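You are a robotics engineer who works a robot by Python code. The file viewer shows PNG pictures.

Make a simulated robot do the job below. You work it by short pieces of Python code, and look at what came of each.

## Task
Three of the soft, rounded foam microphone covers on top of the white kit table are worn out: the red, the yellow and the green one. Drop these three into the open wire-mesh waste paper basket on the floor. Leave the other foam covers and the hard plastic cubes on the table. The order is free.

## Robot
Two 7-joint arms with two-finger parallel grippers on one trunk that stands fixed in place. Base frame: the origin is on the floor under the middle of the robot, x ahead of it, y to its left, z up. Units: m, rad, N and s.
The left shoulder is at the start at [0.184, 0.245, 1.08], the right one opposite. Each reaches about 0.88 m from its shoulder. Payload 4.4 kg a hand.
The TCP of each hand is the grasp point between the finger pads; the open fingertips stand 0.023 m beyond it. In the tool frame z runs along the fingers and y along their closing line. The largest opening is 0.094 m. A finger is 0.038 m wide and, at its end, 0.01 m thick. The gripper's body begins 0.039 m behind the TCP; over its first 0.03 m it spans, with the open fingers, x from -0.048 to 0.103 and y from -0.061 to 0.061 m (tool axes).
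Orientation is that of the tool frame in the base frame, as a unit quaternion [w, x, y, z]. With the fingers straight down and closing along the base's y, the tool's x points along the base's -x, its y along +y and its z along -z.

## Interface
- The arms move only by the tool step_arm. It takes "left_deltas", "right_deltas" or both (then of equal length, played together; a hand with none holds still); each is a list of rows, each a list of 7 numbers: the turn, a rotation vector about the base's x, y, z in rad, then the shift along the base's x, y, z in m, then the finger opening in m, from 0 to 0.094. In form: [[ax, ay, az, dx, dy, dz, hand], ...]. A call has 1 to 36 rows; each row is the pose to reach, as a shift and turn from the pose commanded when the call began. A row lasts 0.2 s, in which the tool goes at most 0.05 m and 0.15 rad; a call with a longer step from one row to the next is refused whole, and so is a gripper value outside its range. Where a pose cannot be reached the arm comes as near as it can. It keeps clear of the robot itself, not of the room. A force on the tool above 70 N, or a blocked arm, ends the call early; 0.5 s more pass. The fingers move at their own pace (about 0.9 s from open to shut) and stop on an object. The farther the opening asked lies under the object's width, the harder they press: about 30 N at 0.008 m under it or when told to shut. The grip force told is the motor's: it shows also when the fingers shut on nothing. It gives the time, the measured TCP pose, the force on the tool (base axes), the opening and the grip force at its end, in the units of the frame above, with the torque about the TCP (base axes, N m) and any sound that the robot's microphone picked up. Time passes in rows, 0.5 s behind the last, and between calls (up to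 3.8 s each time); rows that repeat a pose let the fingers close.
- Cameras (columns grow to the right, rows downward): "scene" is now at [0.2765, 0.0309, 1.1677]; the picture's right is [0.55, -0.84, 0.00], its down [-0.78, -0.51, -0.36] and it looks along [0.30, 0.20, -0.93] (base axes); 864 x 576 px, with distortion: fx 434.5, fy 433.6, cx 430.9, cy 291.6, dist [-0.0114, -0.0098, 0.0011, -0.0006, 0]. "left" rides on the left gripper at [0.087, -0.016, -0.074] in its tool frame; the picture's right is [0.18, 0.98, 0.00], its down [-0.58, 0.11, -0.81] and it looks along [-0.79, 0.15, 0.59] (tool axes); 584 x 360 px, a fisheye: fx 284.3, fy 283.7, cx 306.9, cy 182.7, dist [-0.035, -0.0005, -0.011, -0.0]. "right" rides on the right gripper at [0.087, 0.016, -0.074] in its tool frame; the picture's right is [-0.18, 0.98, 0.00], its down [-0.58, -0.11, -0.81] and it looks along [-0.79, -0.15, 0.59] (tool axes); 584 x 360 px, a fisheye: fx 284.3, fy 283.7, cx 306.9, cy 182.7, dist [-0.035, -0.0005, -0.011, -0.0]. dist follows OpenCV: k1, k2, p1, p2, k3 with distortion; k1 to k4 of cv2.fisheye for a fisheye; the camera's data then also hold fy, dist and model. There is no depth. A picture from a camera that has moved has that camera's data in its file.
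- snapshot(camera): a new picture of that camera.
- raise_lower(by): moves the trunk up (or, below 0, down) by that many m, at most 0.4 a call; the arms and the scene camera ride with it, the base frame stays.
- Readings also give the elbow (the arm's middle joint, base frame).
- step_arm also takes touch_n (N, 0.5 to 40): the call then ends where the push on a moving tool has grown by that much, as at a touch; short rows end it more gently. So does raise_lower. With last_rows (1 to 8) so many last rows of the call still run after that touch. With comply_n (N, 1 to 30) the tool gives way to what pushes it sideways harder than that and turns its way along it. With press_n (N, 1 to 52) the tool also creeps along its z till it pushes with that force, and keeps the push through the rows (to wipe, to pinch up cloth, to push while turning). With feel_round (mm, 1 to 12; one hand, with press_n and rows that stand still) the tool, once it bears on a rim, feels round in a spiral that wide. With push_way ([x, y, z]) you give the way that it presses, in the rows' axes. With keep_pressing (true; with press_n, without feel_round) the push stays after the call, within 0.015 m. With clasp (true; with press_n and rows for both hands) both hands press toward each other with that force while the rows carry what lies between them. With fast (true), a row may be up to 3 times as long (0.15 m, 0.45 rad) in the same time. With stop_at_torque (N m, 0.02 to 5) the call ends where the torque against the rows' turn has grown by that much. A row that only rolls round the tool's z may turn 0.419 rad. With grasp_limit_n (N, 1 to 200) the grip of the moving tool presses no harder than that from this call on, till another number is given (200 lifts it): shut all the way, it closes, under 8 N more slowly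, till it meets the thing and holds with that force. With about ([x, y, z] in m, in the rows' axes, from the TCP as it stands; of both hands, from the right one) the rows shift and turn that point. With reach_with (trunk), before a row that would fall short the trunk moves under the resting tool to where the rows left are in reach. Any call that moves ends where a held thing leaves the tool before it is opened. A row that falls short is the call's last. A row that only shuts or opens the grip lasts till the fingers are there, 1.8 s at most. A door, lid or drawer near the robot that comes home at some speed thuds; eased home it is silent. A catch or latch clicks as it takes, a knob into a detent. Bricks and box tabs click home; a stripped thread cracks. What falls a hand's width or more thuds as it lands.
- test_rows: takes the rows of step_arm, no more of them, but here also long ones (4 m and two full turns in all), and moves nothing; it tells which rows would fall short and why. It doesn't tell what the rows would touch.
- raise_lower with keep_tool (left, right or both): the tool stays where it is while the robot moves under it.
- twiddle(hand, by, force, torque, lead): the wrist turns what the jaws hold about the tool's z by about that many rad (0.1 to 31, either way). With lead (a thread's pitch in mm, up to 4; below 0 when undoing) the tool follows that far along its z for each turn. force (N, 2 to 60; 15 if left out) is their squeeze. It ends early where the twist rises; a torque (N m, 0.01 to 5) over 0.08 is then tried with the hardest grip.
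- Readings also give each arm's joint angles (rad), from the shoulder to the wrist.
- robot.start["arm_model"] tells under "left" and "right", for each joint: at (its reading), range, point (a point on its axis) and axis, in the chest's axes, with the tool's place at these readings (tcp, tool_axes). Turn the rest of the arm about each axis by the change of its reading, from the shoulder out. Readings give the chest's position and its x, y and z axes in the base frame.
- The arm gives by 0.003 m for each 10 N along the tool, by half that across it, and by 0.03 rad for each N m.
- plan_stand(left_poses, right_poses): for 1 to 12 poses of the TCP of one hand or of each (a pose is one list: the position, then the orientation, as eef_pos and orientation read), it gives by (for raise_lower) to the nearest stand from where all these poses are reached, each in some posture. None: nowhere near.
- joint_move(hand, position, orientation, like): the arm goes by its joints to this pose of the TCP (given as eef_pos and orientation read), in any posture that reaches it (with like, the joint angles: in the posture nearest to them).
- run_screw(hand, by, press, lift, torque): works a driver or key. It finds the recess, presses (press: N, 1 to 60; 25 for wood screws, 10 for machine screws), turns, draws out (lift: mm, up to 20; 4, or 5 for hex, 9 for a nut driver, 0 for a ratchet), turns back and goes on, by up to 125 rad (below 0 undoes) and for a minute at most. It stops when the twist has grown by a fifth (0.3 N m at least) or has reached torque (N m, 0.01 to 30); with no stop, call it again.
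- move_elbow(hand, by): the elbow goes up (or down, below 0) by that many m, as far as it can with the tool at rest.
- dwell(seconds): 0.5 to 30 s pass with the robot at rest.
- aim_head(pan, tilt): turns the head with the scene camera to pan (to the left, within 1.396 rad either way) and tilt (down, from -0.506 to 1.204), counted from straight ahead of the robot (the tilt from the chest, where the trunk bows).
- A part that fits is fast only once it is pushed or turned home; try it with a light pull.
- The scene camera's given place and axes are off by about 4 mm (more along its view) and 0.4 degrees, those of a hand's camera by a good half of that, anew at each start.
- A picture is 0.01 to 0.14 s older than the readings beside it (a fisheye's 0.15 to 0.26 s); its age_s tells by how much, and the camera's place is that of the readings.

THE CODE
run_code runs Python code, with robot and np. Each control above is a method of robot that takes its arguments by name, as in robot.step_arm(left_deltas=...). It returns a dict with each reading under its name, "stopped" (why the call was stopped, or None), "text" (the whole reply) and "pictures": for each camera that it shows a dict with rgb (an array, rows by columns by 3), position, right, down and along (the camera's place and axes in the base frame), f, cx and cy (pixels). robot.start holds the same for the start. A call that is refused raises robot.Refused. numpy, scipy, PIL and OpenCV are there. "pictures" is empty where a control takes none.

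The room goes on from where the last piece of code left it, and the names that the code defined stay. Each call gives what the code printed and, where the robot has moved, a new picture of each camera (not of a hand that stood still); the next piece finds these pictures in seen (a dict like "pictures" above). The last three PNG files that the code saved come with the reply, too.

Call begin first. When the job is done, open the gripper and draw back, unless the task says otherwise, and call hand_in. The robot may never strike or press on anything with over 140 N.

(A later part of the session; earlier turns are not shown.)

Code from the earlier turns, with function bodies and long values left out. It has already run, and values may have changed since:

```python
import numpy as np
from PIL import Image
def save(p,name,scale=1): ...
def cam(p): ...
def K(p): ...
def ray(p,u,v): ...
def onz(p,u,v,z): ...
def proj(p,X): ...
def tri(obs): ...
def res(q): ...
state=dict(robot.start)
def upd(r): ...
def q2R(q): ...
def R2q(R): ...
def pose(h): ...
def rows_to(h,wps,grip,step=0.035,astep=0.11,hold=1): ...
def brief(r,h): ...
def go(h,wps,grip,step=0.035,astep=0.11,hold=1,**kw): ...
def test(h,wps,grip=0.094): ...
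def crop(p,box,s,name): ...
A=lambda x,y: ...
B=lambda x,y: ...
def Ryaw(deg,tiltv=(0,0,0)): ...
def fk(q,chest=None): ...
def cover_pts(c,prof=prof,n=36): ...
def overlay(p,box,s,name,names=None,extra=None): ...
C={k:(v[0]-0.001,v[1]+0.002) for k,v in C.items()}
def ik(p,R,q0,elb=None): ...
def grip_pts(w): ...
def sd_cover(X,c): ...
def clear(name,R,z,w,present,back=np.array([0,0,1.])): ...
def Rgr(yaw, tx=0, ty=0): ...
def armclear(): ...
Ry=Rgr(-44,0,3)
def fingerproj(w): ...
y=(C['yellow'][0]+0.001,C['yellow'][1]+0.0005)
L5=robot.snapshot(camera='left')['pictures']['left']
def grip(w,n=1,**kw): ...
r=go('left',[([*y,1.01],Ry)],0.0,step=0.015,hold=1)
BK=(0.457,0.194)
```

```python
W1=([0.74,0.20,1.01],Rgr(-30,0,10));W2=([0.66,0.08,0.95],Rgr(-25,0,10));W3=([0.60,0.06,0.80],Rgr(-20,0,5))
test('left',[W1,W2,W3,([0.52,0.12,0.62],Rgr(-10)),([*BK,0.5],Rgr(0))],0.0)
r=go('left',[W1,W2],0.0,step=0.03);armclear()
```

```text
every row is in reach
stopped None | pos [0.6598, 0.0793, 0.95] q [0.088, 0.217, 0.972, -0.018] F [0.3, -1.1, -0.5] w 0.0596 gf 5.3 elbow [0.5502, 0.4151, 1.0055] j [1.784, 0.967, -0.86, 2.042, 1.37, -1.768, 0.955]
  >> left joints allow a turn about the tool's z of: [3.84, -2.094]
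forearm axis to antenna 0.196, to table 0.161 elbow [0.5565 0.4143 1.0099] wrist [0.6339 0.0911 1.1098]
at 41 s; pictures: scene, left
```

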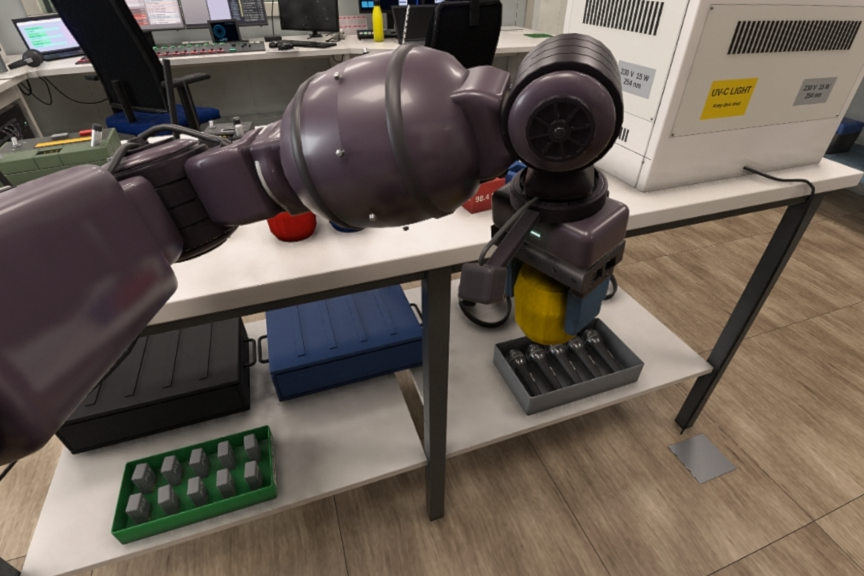

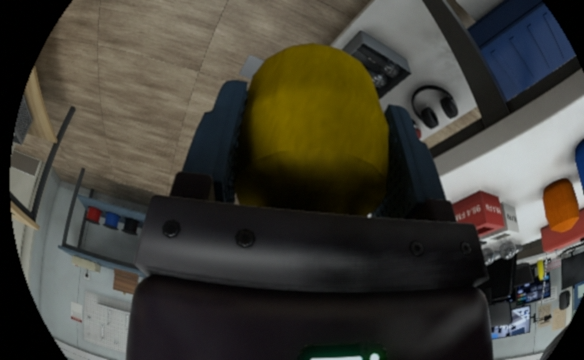

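```python
r=go('left',[([0.62,0.06,0.86],Rgr(-20,0,8))],0.0,step=0.03);armclear()
r=go('left',[([0.58,0.06,0.77],Rgr(-20,0,5))],0.0,step=0.03);armclear()
```

```text
stopped None | pos [0.6206, 0.0606, 0.8611] q [0.069, 0.173, 0.982, -0.013] F [0.0, -0.1, 0.8] w 0.0596 gf 5.3 elbow [0.5499, 0.4059, 0.9615] j [1.658, 0.901, -0.974, 2.115, 1.22, -1.714, 1.14]
  >> left joints allow a turn about the tool's z of: [4.189, -1.92]
forearm axis to antenna 0.210, to table 0.122 elbow [0.5478 0.4053 0.9583] wrist [0.5992 0.0678 1.0204]
stopped None | pos [0.5786, 0.0602, 0.7696] q [0.044, 0.174, 0.984, -0.007] F [-0.5, -0.1, 0.4] w 0.0596 gf 5.5 elbow [0.5239, 0.4091, 0.9091] j [1.52, 0.866, -1.096, 2.138, 1.066, -1.635, 1.182]
  >> left joints allow a turn about the tool's z of: [4.363, -2.094]
forearm axis to antenna 0.225, to table 0.099 elbow [0.5256 0.408  0.9097] wrist [0.5655 0.0639 0.9307]
at 44 s; pictures: scene, left
```

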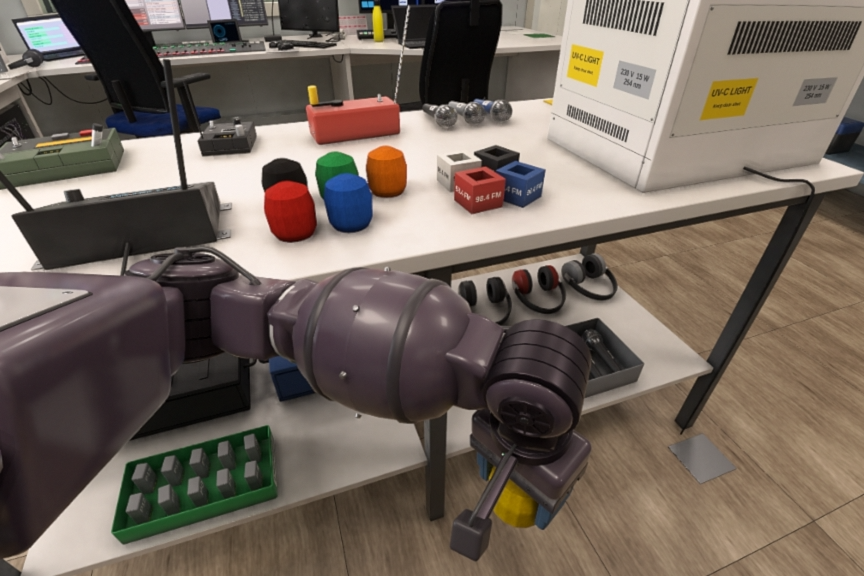

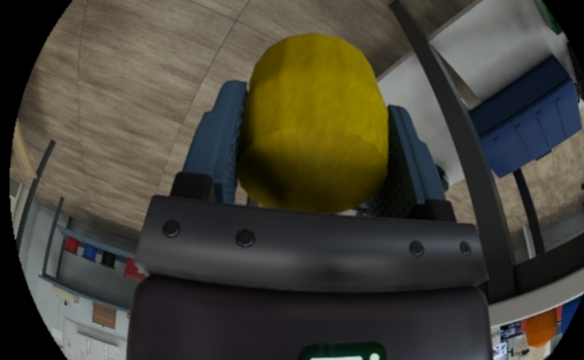

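```python
La=seen['left']
r=grip(0.0,n=2,grasp_limit_n=16)
Lb=robot.snapshot(camera='left')['pictures']['left']
r=go('left',[([0.50,0.07,0.72],Rgr(-15,0,2))],0.0,step=0.02);armclear()
Lc=robot.snapshot(camera='left')['pictures']['left']
Image.fromarray(np.concatenate([x['rgb'][0:240,170:460] for x in(La,Lb,Lc)],1)).resize((1740,480),Image.BICUBIC).save('a.png')
```

```text
stopped None | pos [0.5792, 0.0613, 0.7684] q [0.043, 0.174, 0.984, -0.007] F [0.2, 0.1, 0.1] w 0.0516 gf 9.9 elbow [0.5239, 0.4091, 0.9091] j [1.518, 0.869, -1.096, 2.14, 1.066, -1.635, 1.182]
  >> left joints allow a turn about the tool's z of: [4.363, -2.094]
stopped None | pos [0.4993, 0.0689, 0.7204] q [0.016, 0.131, 0.991, -0.002] F [0.9, 0.6, 0.0] w 0.0463 gf 11.9 elbow [0.4895, 0.4175, 0.8639] j [1.375, 0.845, -1.171, 2.264, 0.941, -1.663, 1.377]
  >> left joints allow a turn about the tool's z of: [5.236, -1.92]
forearm axis to antenna 0.251, to table 0.102 elbow [0.4938 0.4164 0.8662] wrist [0.4943 0.0697 0.8825]
at 46 s; pictures: scene, left, a.png
```

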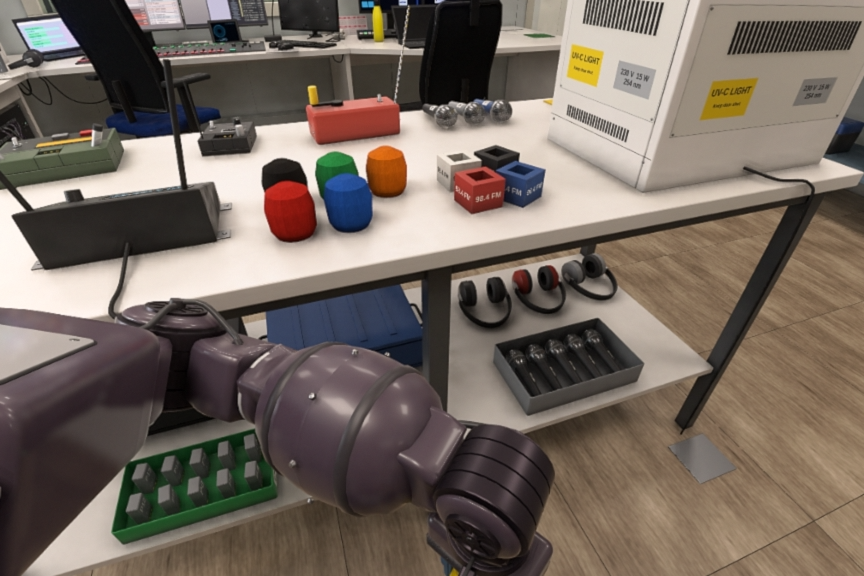

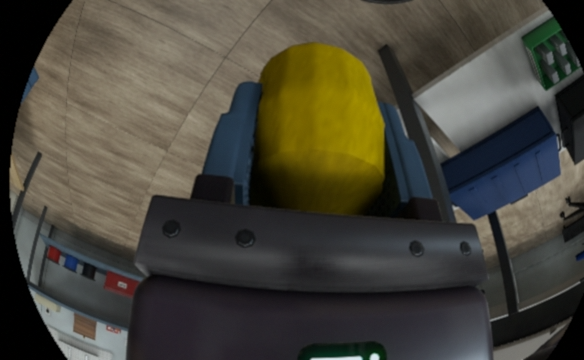

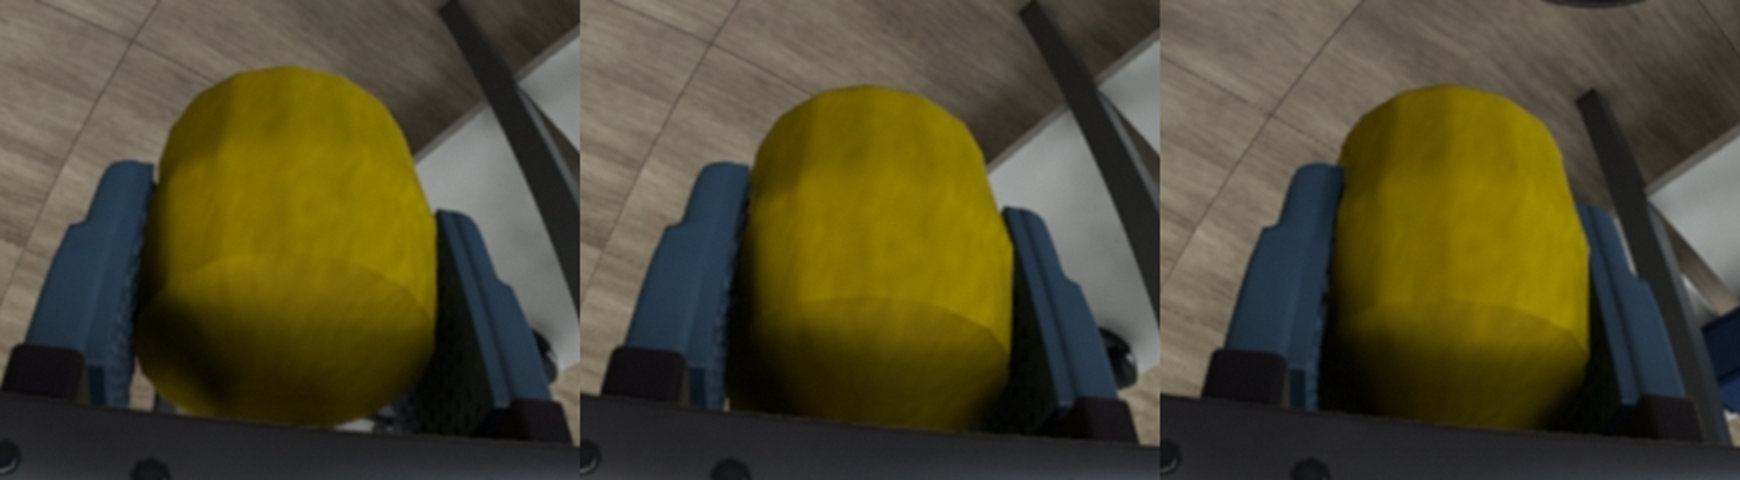

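```python
r=go('left',[([0.45,0.10,0.60],Rgr(-10,0,0))],0.0,step=0.025);armclear()
r=go('left',[([0.43,0.18,0.47],Rgr(0,0,-15))],0.0,step=0.025,hold=3);armclear()
L6=robot.snapshot(camera='left')['pictures']['left']
a=np.linspace(0,2*np.pi,48);rim=np.stack([BK[0]+0.126*np.cos(a),BK[1]+0.126*np.sin(a),np.full(48,0.278)],1)
overlay(L6,(0,0,584,360),2,'a.png',names=['red'],extra=rim)
upd(robot.aim_head(pan=0.2,tilt=1.2));
```

```text
stopped None | pos [0.4511, 0.1009, 0.5998] q [0.0, 0.086, 0.996, -0.001] F [-0.3, 0.3, 0.4] w 0.0427 gf 13.5 elbow [0.4372, 0.4418, 0.8242] j [1.166, 0.857, -1.311, 2.145, 0.693, -1.466, 1.403]
  >> left joints allow a turn about the tool's z of: [5.411, -2.793]
forearm axis to antenna 0.300, to table 0.126 elbow [0.4342 0.4414 0.8217] wrist [0.4525 0.1001 0.7618]
stopped None | pos [0.4296, 0.1786, 0.4699] q [-0.129, 0.002, 0.992, 0.0] F [0.0, 0.0, 0.0] w 0.0422 gf 13.7 elbow [0.3866, 0.4651, 0.8089] j [1.019, 0.888, -1.326, 1.785, 0.885, -1.176, 1.234]
  >> left joints allow a turn about the tool's z of: [5.061, -2.269]
forearm axis to antenna 0.336, to table 0.142 elbow [0.3885 0.4642 0.8052] wrist [0.4714 0.1783 0.6268]
at 52 s; pictures: scene, left, a.png
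```

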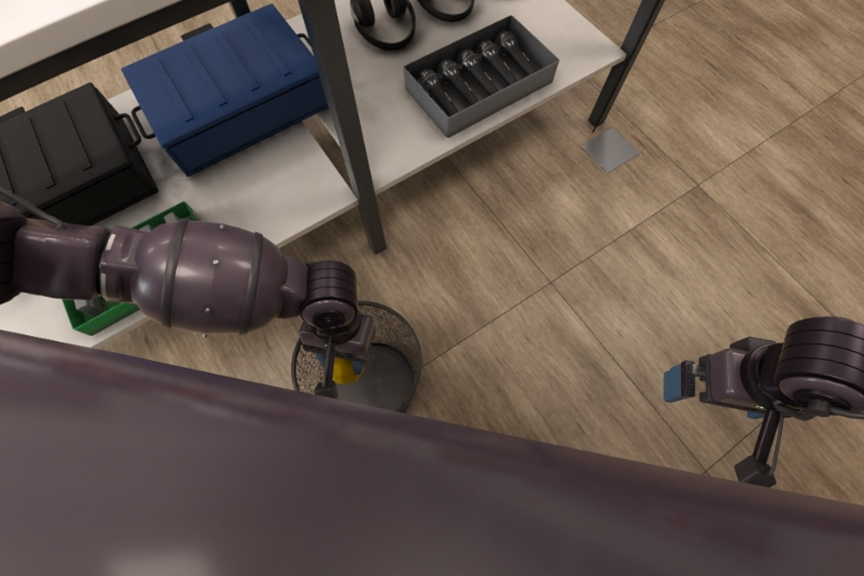

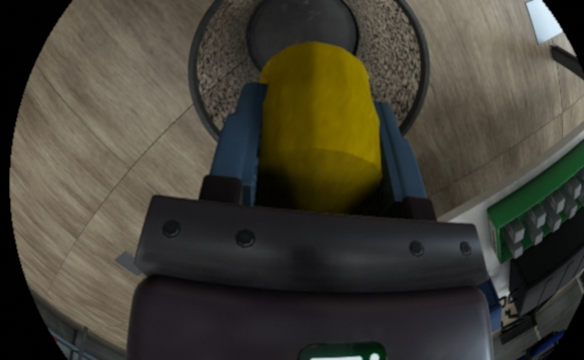

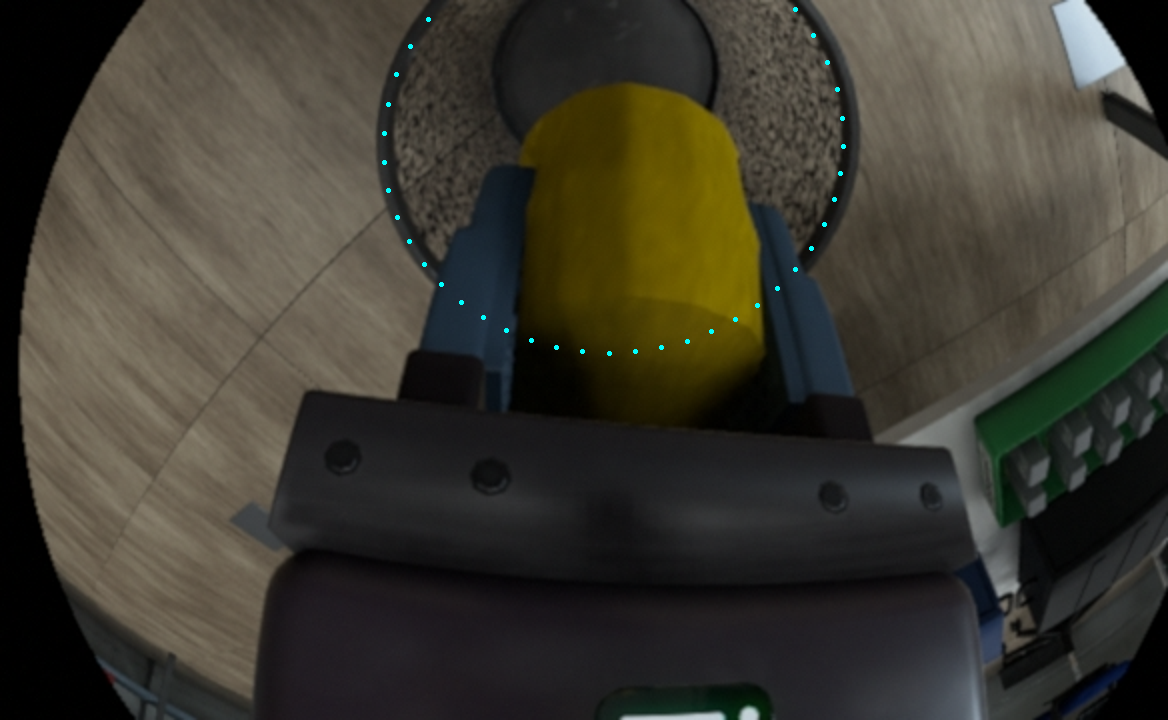

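```python
test('left',[([*BK,0.29],Rgr(0))],0.0)
r=go('left',[([*BK,0.36],Rgr(0)),([*BK,0.29],Rgr(0))],0.0,step=0.02,hold=1)
if r['stopped'] is None and np.linalg.norm(pose('left')[0]-[*BK,0.29])<0.02:
    r=upd(robot.step_arm(left_deltas=[[0,0,0,0,0,0,w] for w in(0.055,0.07,0.094,0.094)]));brief(r,'left')
    r=upd(robot.dwell(seconds=1.0));brief(r,'left')
    r=go('left',[([0.44,0.19,0.42],Rgr(0,0,-15))],0.094,step=0.025,hold=3)
```

```text
every row is in reach
stopped None | pos [0.457, 0.1939, 0.2897] q [-0.005, -0.001, 1.0, 0.0] F [0.4, -0.2, 0.2] w 0.0422 gf 13.8 elbow [0.3566, 0.3695, 0.7314] j [0.941, 0.571, -1.367, 1.07, 0.625, -0.712, 1.133]
  >> left joints allow a turn about the tool's z of: [5.236, -1.92]
stopped None | pos [0.4569, 0.1939, 0.2897] q [-0.005, -0.001, 1.0, 0.0] F [0.0, 0.1, -0.3] w 0.0939 gf 0.1 elbow [0.3566, 0.3695, 0.7314] j [0.941, 0.571, -1.365, 1.07, 0.625, -0.714, 1.134]
  >> left joints allow a turn about the tool's z of: [5.236, -1.92]
stopped None | pos [0.4569, 0.1939, 0.2897] q [-0.005, -0.001, 1.0, 0.0] F [-0.9, -0.1, -0.3] w 0.0939 gf 0.1 elbow [0.3566, 0.3695, 0.7314] j [0.941, 0.571, -1.365, 1.07, 0.625, -0.714, 1.134]
stopped None | pos [0.44, 0.1899, 0.4207] q [-0.128, -0.002, 0.992, 0.001] F [0.0, -0.7, 0.3] w 0.0939 gf 0.0 elbow [0.3855, 0.4504, 0.7893] j [1.012, 0.826, -1.351, 1.592, 0.902, -1.075, 1.143]
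  >> left joints allow a turn about the tool's z of: [4.887, -2.269]
at 59 s; pictures: scene, left
```

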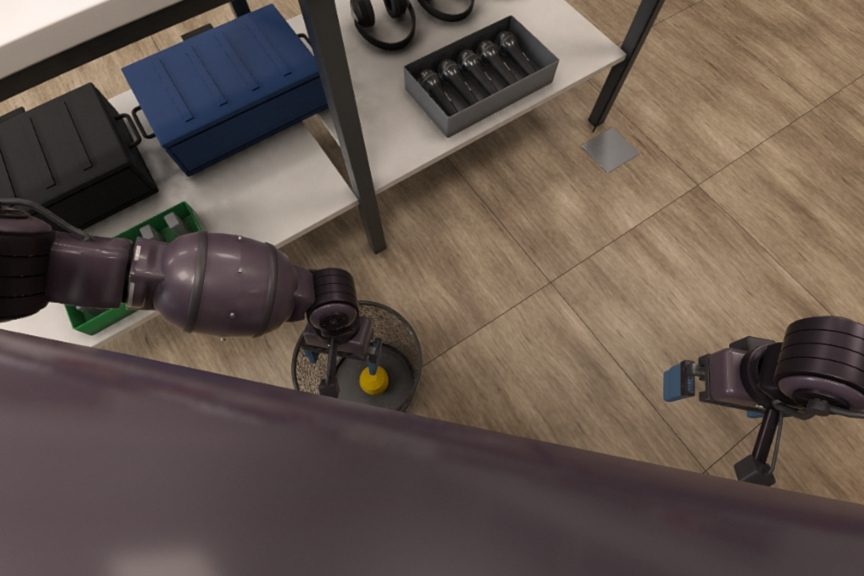

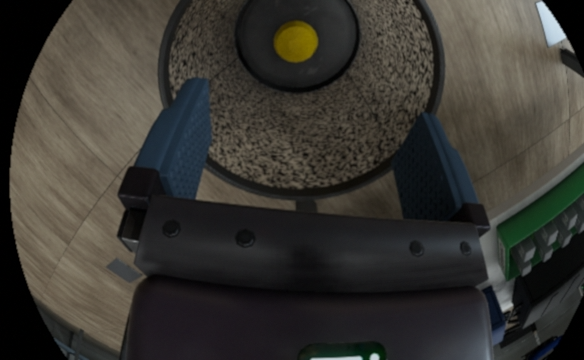

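```python
upd(robot.aim_head(pan=0.45,tilt=0.65))
UP=[([0.45,0.10,0.60],Rgr(-10)),([0.50,0.07,0.72],Rgr(-15,0,2)),([0.58,0.06,0.79],Rgr(-15,0,5)),([0.62,0.06,0.88],Rgr(-10,0,8)),([0.67,0.08,0.97],Rgr(0,0,10))]
r=go('left',UP,0.094,step=0.03);armclear()
pres=['red','green','blue','black','orange']
c0=C['red']
for yaw in (80,90,100,110,136):
  for ty in(10,15,20):
    R=Rgr(yaw,0,ty);best=None
    for off in(-0.008,-0.004,0,0.004,0.008):
        d=Ryaw(yaw).apply([1,0,0])*off
        F,Bd=grip_pts(0.086);p=np.array([c0[0]+d[0],c0[1]+d[1],0.913])
        XF=np.concatenate([R.apply(F)+p+[0,0,s] for s in(0,0.02,0.04,0.06)]);XB=R.apply(Bd)+p
        v=(min(sd_cover(XF,C[o]).min() for o in pres if o!='red'),min(sd_cover(XB,C[o]).min() for o in pres),off,p-0.162*R.apply([0,0,1]))
        if best is None or min(v[:2])>min(best[:2]):best=v
    print(yaw,ty,np.round(best[:3],4),best[3])
```

```text
stopped None | pos [0.6703, 0.0803, 0.9698] q [0.087, 0.003, 0.996, 0.0] F [-0.6, -0.3, 0.3] w 0.0939 gf 0.0 elbow [0.5614, 0.4099, 1.049] j [1.911, 0.99, -0.969, 1.997, 1.419, -1.773, 1.386]
  >> left joints allow a turn about the tool's z of: [4.363, -1.571]
forearm axis to antenna 0.196, to table 0.199 elbow [0.5639 0.4077 1.0498] wrist [0.6428 0.0793 1.1297]
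80 10 [ 0.0062  0.0108 -0.008 ] [0.7488 0.4539 1.0725]
80 15 [ 0.0061  0.0095 -0.008 ] [0.7464 0.4403 1.0695]
80 20 [ 0.0048  0.0051 -0.008 ] [0.7441 0.427  1.0652]
90 10 [ 0.0096  0.0114 -0.004 ] [0.7523 0.4496 1.0725]
90 15 [ 0.0079  0.0089 -0.004 ] [0.7523 0.4358 1.0695]
90 20 [ 0.0065  0.0036 -0.004 ] [0.7523 0.4223 1.0652]
100 10 [0.0102 0.0128 0.004 ] [0.7579 0.4421 1.0725]
100 15 [0.0089 0.0089 0.008 ] [0.761  0.4245 1.0695]
100 20 [0.0044 0.0044 0.    ] [0.7619 0.4191 1.0652]
110 10 [0.0079 0.0135 0.008 ] [0.7647 0.4397 1.0725]
110 15 [0.0072 0.0101 0.008 ] [0.7694 0.4268 1.0695]
110 20 [0.0063 0.0041 0.008 ] [0.774  0.4141 1.0652]
136 10 [ 0.0057  0.0114 -0.004 ] [0.7697 0.4569 1.0725]
136 15 [0.0058 0.0069 0.    ] [0.7825 0.4446 1.0695]
136 20 [0.0057 0.002  0.008 ] [0.7979 0.4297 1.0652]
at 66 s; pictures: scene, left
```

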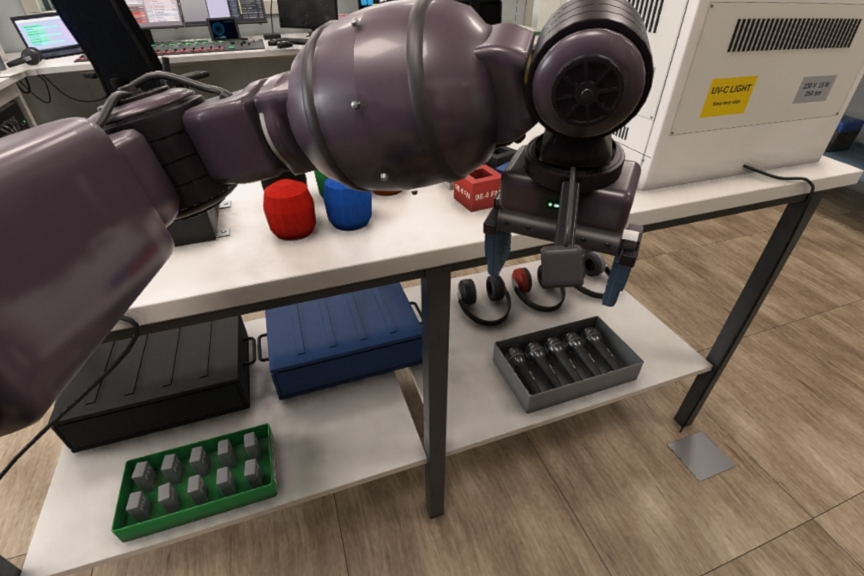

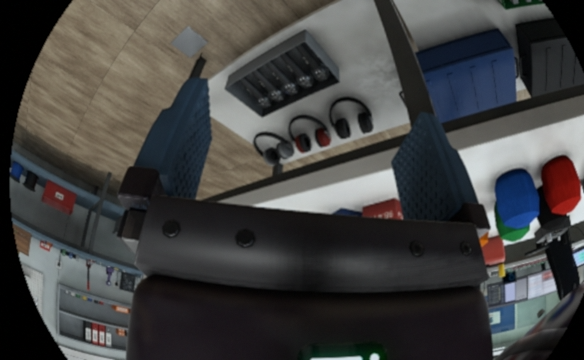

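```python
r=upd(robot.raise_lower(by=0.10,keep_tool='left'));brief(r,'left');print(state['chest position'])
Rr=Rgr(97,0,13);red=(c0[0]+0.0005,c0[1]-0.002)
test('left',[([0.70,0.22,1.02],Rgr(20,0,10)),([0.71,0.27,1.02],Rr),([*red,1.0],Rr),([*red,0.913],Rr)])
r=go('left',[([0.70,0.22,1.02],Rgr(20,0,10)),([0.71,0.27,1.02],Rr)],0.094,step=0.03);armclear()
```

```text
stopped None | pos [0.6718, 0.0804, 0.97] q [0.086, 0.003, 0.996, 0.001] F [-0.1, -0.6, 0.6] w 0.0939 gf 0.1 elbow [0.4872, 0.3908, 1.1348] j [1.552, 0.824, -1.189, 1.707, 1.293, -1.501, 1.201]
[0.1021, 0.0005, 1.1704]
every row is in reach
stopped None | pos [0.7078, 0.2702, 1.0198] q [-0.075, 0.746, -0.657, -0.083] F [-0.2, -0.1, -0.1] w 0.0939 gf 0.0 elbow [0.4513, 0.4611, 1.1663] j [1.522, 1.042, -1.089, 1.518, 1.386, -1.789, 2.48]
  >> left joints allow a turn about the tool's z of: [5.411, -0.524]
forearm axis to antenna 0.239, to table 0.322 elbow [0.4499 0.4619 1.1661] wrist [0.7133 0.2364 1.1788]
at 72 s; pictures: scene, right, left
```

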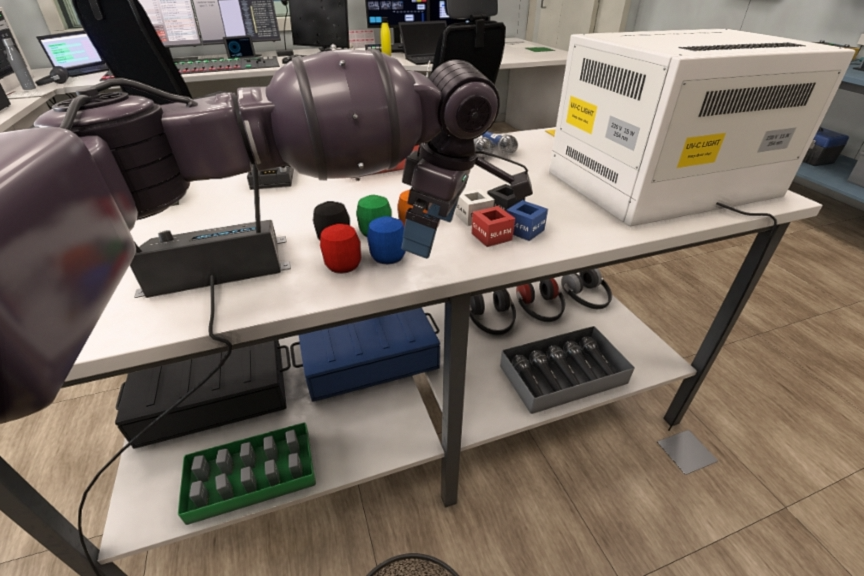

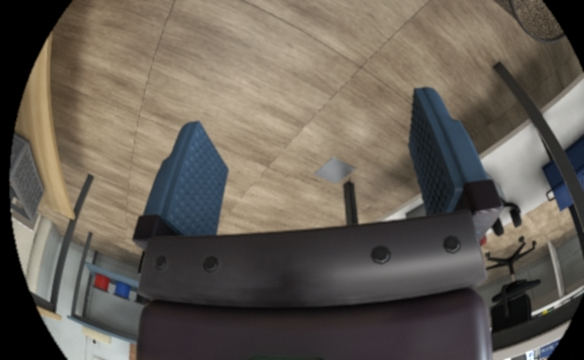

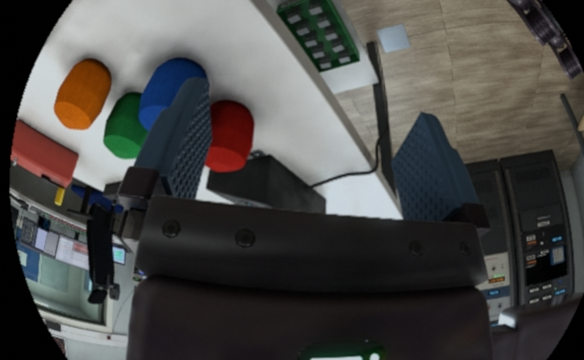

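```python
r=go('left',[([0.74,0.40,1.02],Rr)],0.094,step=0.025);armclear()
r=go('left',[([*red,1.0],Rr)],0.086,step=0.015,hold=3);armclear()
L7=robot.snapshot(camera='left')['pictures']['left']
overlay(L7,(60,0,520,260),3,'a.png',names=pres,extra=fingerproj(state['left_gripper_width']))
```

```text
stopped None | pos [0.7411, 0.4017, 1.0206] q [-0.077, 0.744, -0.658, -0.087] F [-0.2, -0.9, -0.1] w 0.0939 gf 0.1 elbow [0.4234, 0.4942, 1.1763] j [1.487, 1.152, -1.086, 1.297, 1.358, -1.714, 2.15]
  >> left joints allow a turn about the tool's z of: [5.061, -0.873]
forearm axis to antenna 0.173, to table 0.317 elbow [0.4236 0.494  1.1745] wrist [0.746  0.3657 1.1783]
stopped None | pos [0.7529, 0.4713, 1.0] q [-0.074, 0.745, -0.657, -0.084] F [0.4, -0.7, 0.3] w 0.0857 gf 0.0 elbow [0.4183, 0.5024, 1.17] j [1.459, 1.173, -1.107, 1.131, 1.354, -1.627, 1.972]
  >> left joints allow a turn about the tool's z of: [4.887, -1.047]
forearm axis to antenna 0.119, to table 0.298 elbow [0.4167 0.5017 1.1693] wrist [0.7575 0.4374 1.1576]
at 76 s; pictures: scene, left, a.png
```

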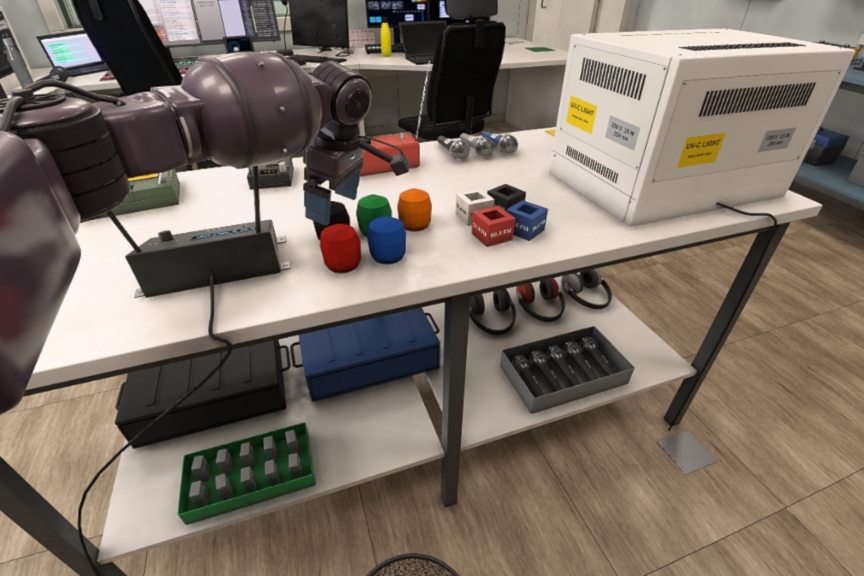

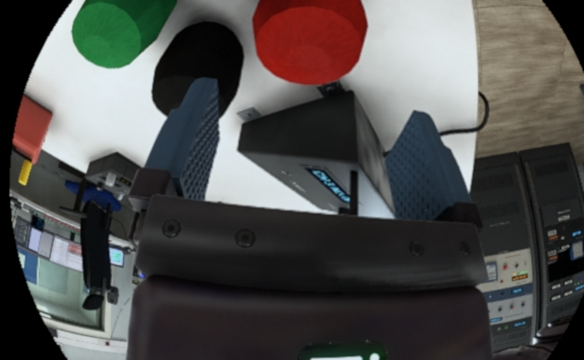

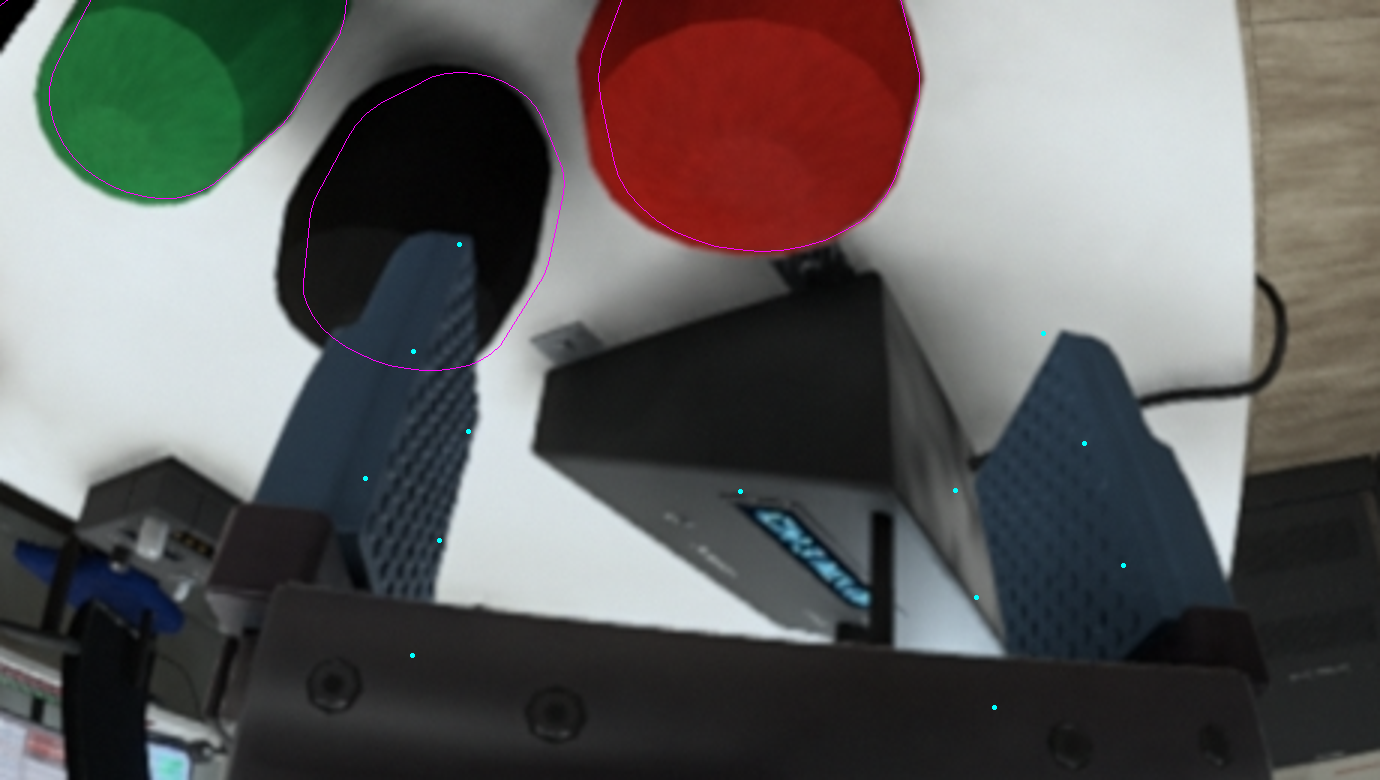

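```python
red=(red[0]+0.0035,red[1])
r=go('left',[([*red,0.985],Rr),([*red,0.945],Rr)],0.086,step=0.008,hold=2,touch_n=4);armclear()
L8=robot.snapshot(camera='left')['pictures']['left']
overlay(L8,(60,0,520,260),3,'a.png',names=pres,extra=fingerproj(state['left_gripper_width']))
crop(robot.snapshot(camera='scene')['pictures']['scene'],(200,60,460,290),5,'b.png')
```

```text
stopped None | pos [0.7559, 0.471, 0.9446] q [-0.074, 0.743, -0.66, -0.083] F [0.6, 0.2, 0.4] w 0.0857 gf 0.1 elbow [0.4208, 0.4962, 1.1401] j [1.391, 1.122, -1.108, 1.089, 1.321, -1.546, 1.963]
  >> left joints allow a turn about the tool's z of: [4.887, -1.047]
forearm axis to antenna 0.105, to table 0.244 elbow [0.4208 0.4949 1.1426] wrist [0.7606 0.436  1.104 ]
at 79 s; pictures: scene, left, a.png, b.png
```

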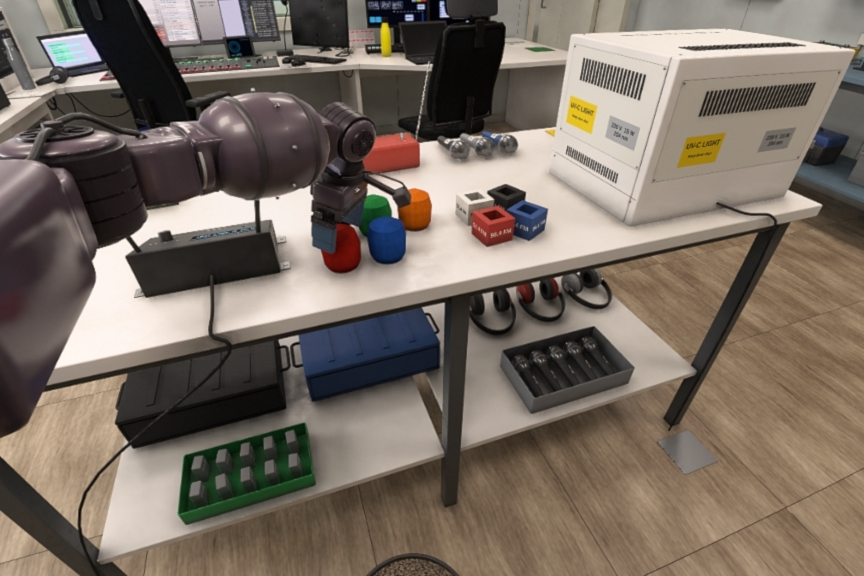

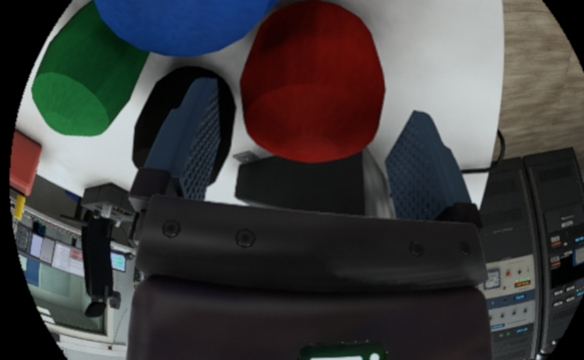

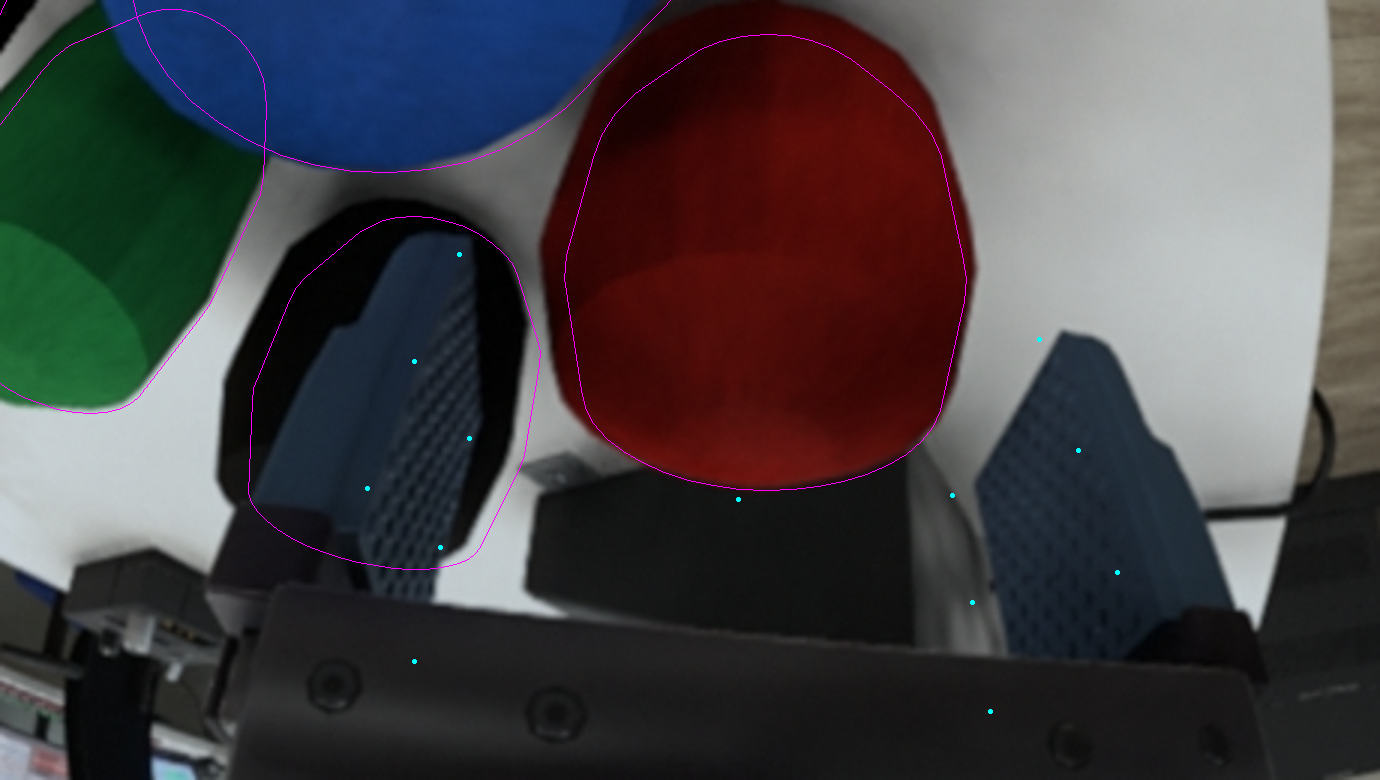

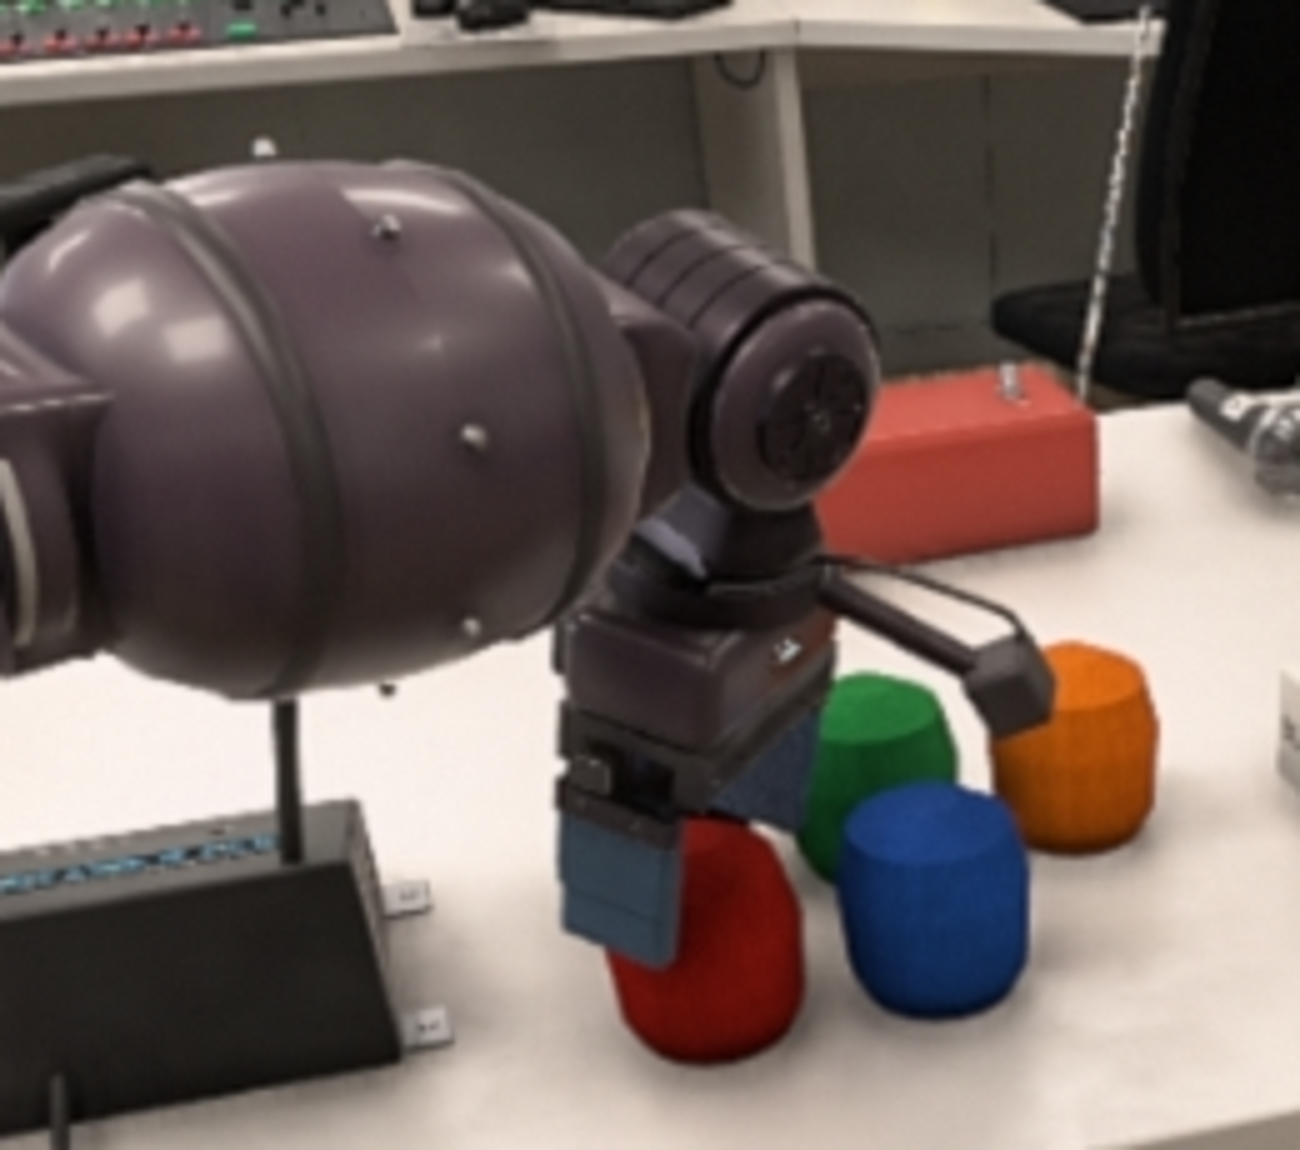

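```python
r=go('left',[([red[0],red[1]-0.001,0.914],Rr)],0.086,step=0.006,hold=2,touch_n=4);armclear()
if r['stopped'] is None:
    r=grip(0.0,n=3,grasp_limit_n=12)
    L9=robot.snapshot(camera='left')['pictures']['left'];crop(L9,(60,0,520,260),2,'a.png')
    r=go('left',[([*red,1.02],Rr)],0.0,step=0.015,hold=2);armclear()
```

```text
stopped None | pos [0.7573, 0.4706, 0.9135] q [-0.075, 0.742, -0.661, -0.087] F [-0.1, -0.2, -0.5] w 0.0857 gf 0.1 elbow [0.425, 0.4893, 1.1313] j [1.368, 1.093, -1.143, 1.054, 1.316, -1.494, 1.965]
  >> left joints allow a turn about the tool's z of: [4.887, -1.047]
forearm axis to antenna 0.106, to table 0.212 elbow [0.4234 0.4896 1.1304] wrist [0.7613 0.436  1.072 ]
stopped None | pos [0.7573, 0.4703, 0.9133] q [-0.075, 0.745, -0.657, -0.088] F [0.2, -0.1, 0.7] w 0.0527 gf 8.6 elbow [0.425, 0.4893, 1.1313] j [1.368, 1.091, -1.141, 1.051, 1.316, -1.496, 1.972]
  >> left joints allow a turn about the tool's z of: [4.887, -1.047]
stopped None | pos [0.7573, 0.4708, 1.022] q [-0.077, 0.741, -0.661, -0.086] F [0.5, 0.0, 0.0] w 0.0497 gf 9.9 elbow [0.4192, 0.4978, 1.1808] j [1.503, 1.18, -1.119, 1.121, 1.363, -1.656, 1.953]
  >> left joints allow a turn about the tool's z of: [4.887, -1.047]
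forearm axis to antenna 0.131, to table 0.319 elbow [0.4193 0.498  1.1796] wrist [0.7606 0.435  1.1786]
at 86 s; pictures: scene, left, a.png
```

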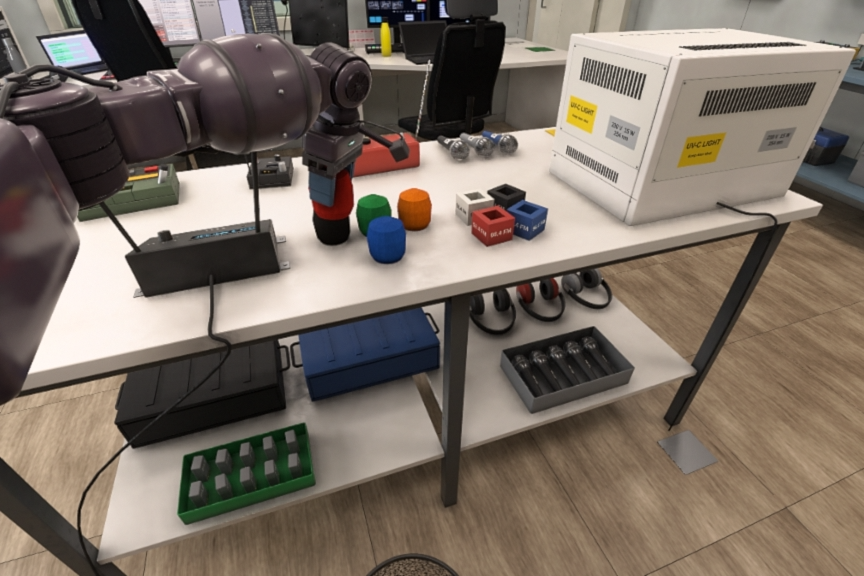

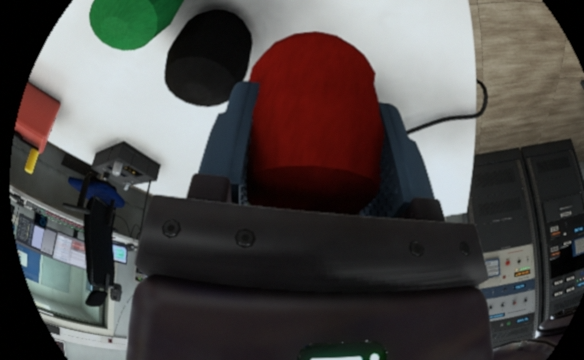

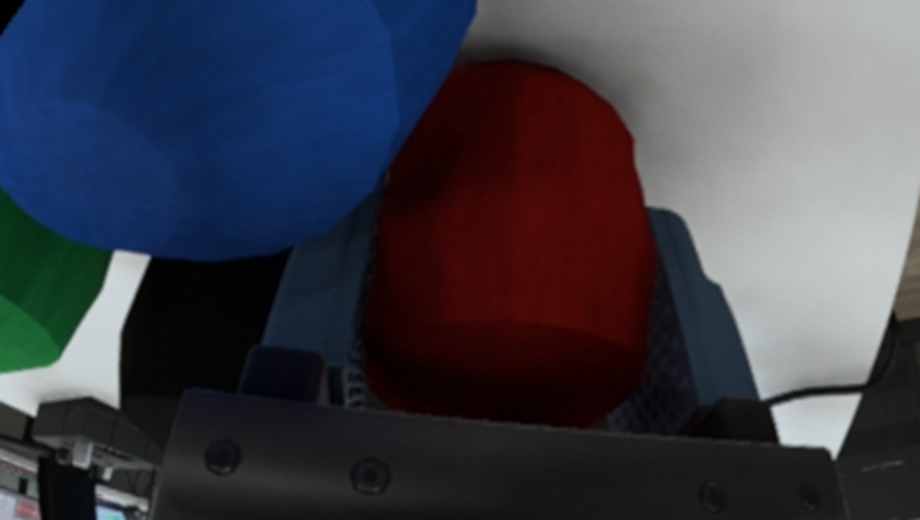

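```python
P1=[([0.73,0.30,1.02],Rr),([0.69,0.17,1.01],Rgr(45,0,10)),([0.65,0.08,0.96],Rgr(0,0,10))]
P2=[([0.60,0.06,0.86],Rgr(-10,0,8)),([0.50,0.07,0.74],Rgr(-10,0,2)),([0.45,0.12,0.60],Rgr(-5))]
test('left',P1+P2,0.0)
r=go('left',P1,0.0,step=0.03);armclear()
if r['stopped'] is None:
    r=go('left',P2,0.0,step=0.03);armclear()
```

```text
every row is in reach
stopped None | pos [0.649, 0.0806, 0.9575] q [0.085, -0.001, 0.996, -0.001] F [0.7, 0.5, -0.1] w 0.0495 gf 9.5 elbow [0.4841, 0.3997, 1.1312] j [1.529, 0.841, -1.208, 1.78, 1.278, -1.489, 1.267]
  >> left joints allow a turn about the tool's z of: [4.189, -1.92]
forearm axis to antenna 0.262, to table 0.298 elbow [0.4839 0.399  1.1321] wrist [0.6212 0.0806 1.1174]
stopped None | pos [0.4502, 0.1212, 0.6021] q [0.002, 0.042, 0.999, -0.002] F [-1.4, 1.0, 0.0] w 0.0495 gf 9.9 elbow [0.3868, 0.4109, 0.9432] j [0.984, 0.702, -1.541, 1.693, 0.785, -1.089, 1.344]
  >> left joints allow a turn about the tool's z of: [5.236, -2.793]
forearm axis to antenna 0.331, to table 0.199 elbow [0.3851 0.4117 0.9428] wrist [0.4493 0.121  0.7645]
at 95 s; pictures: scene, left
```

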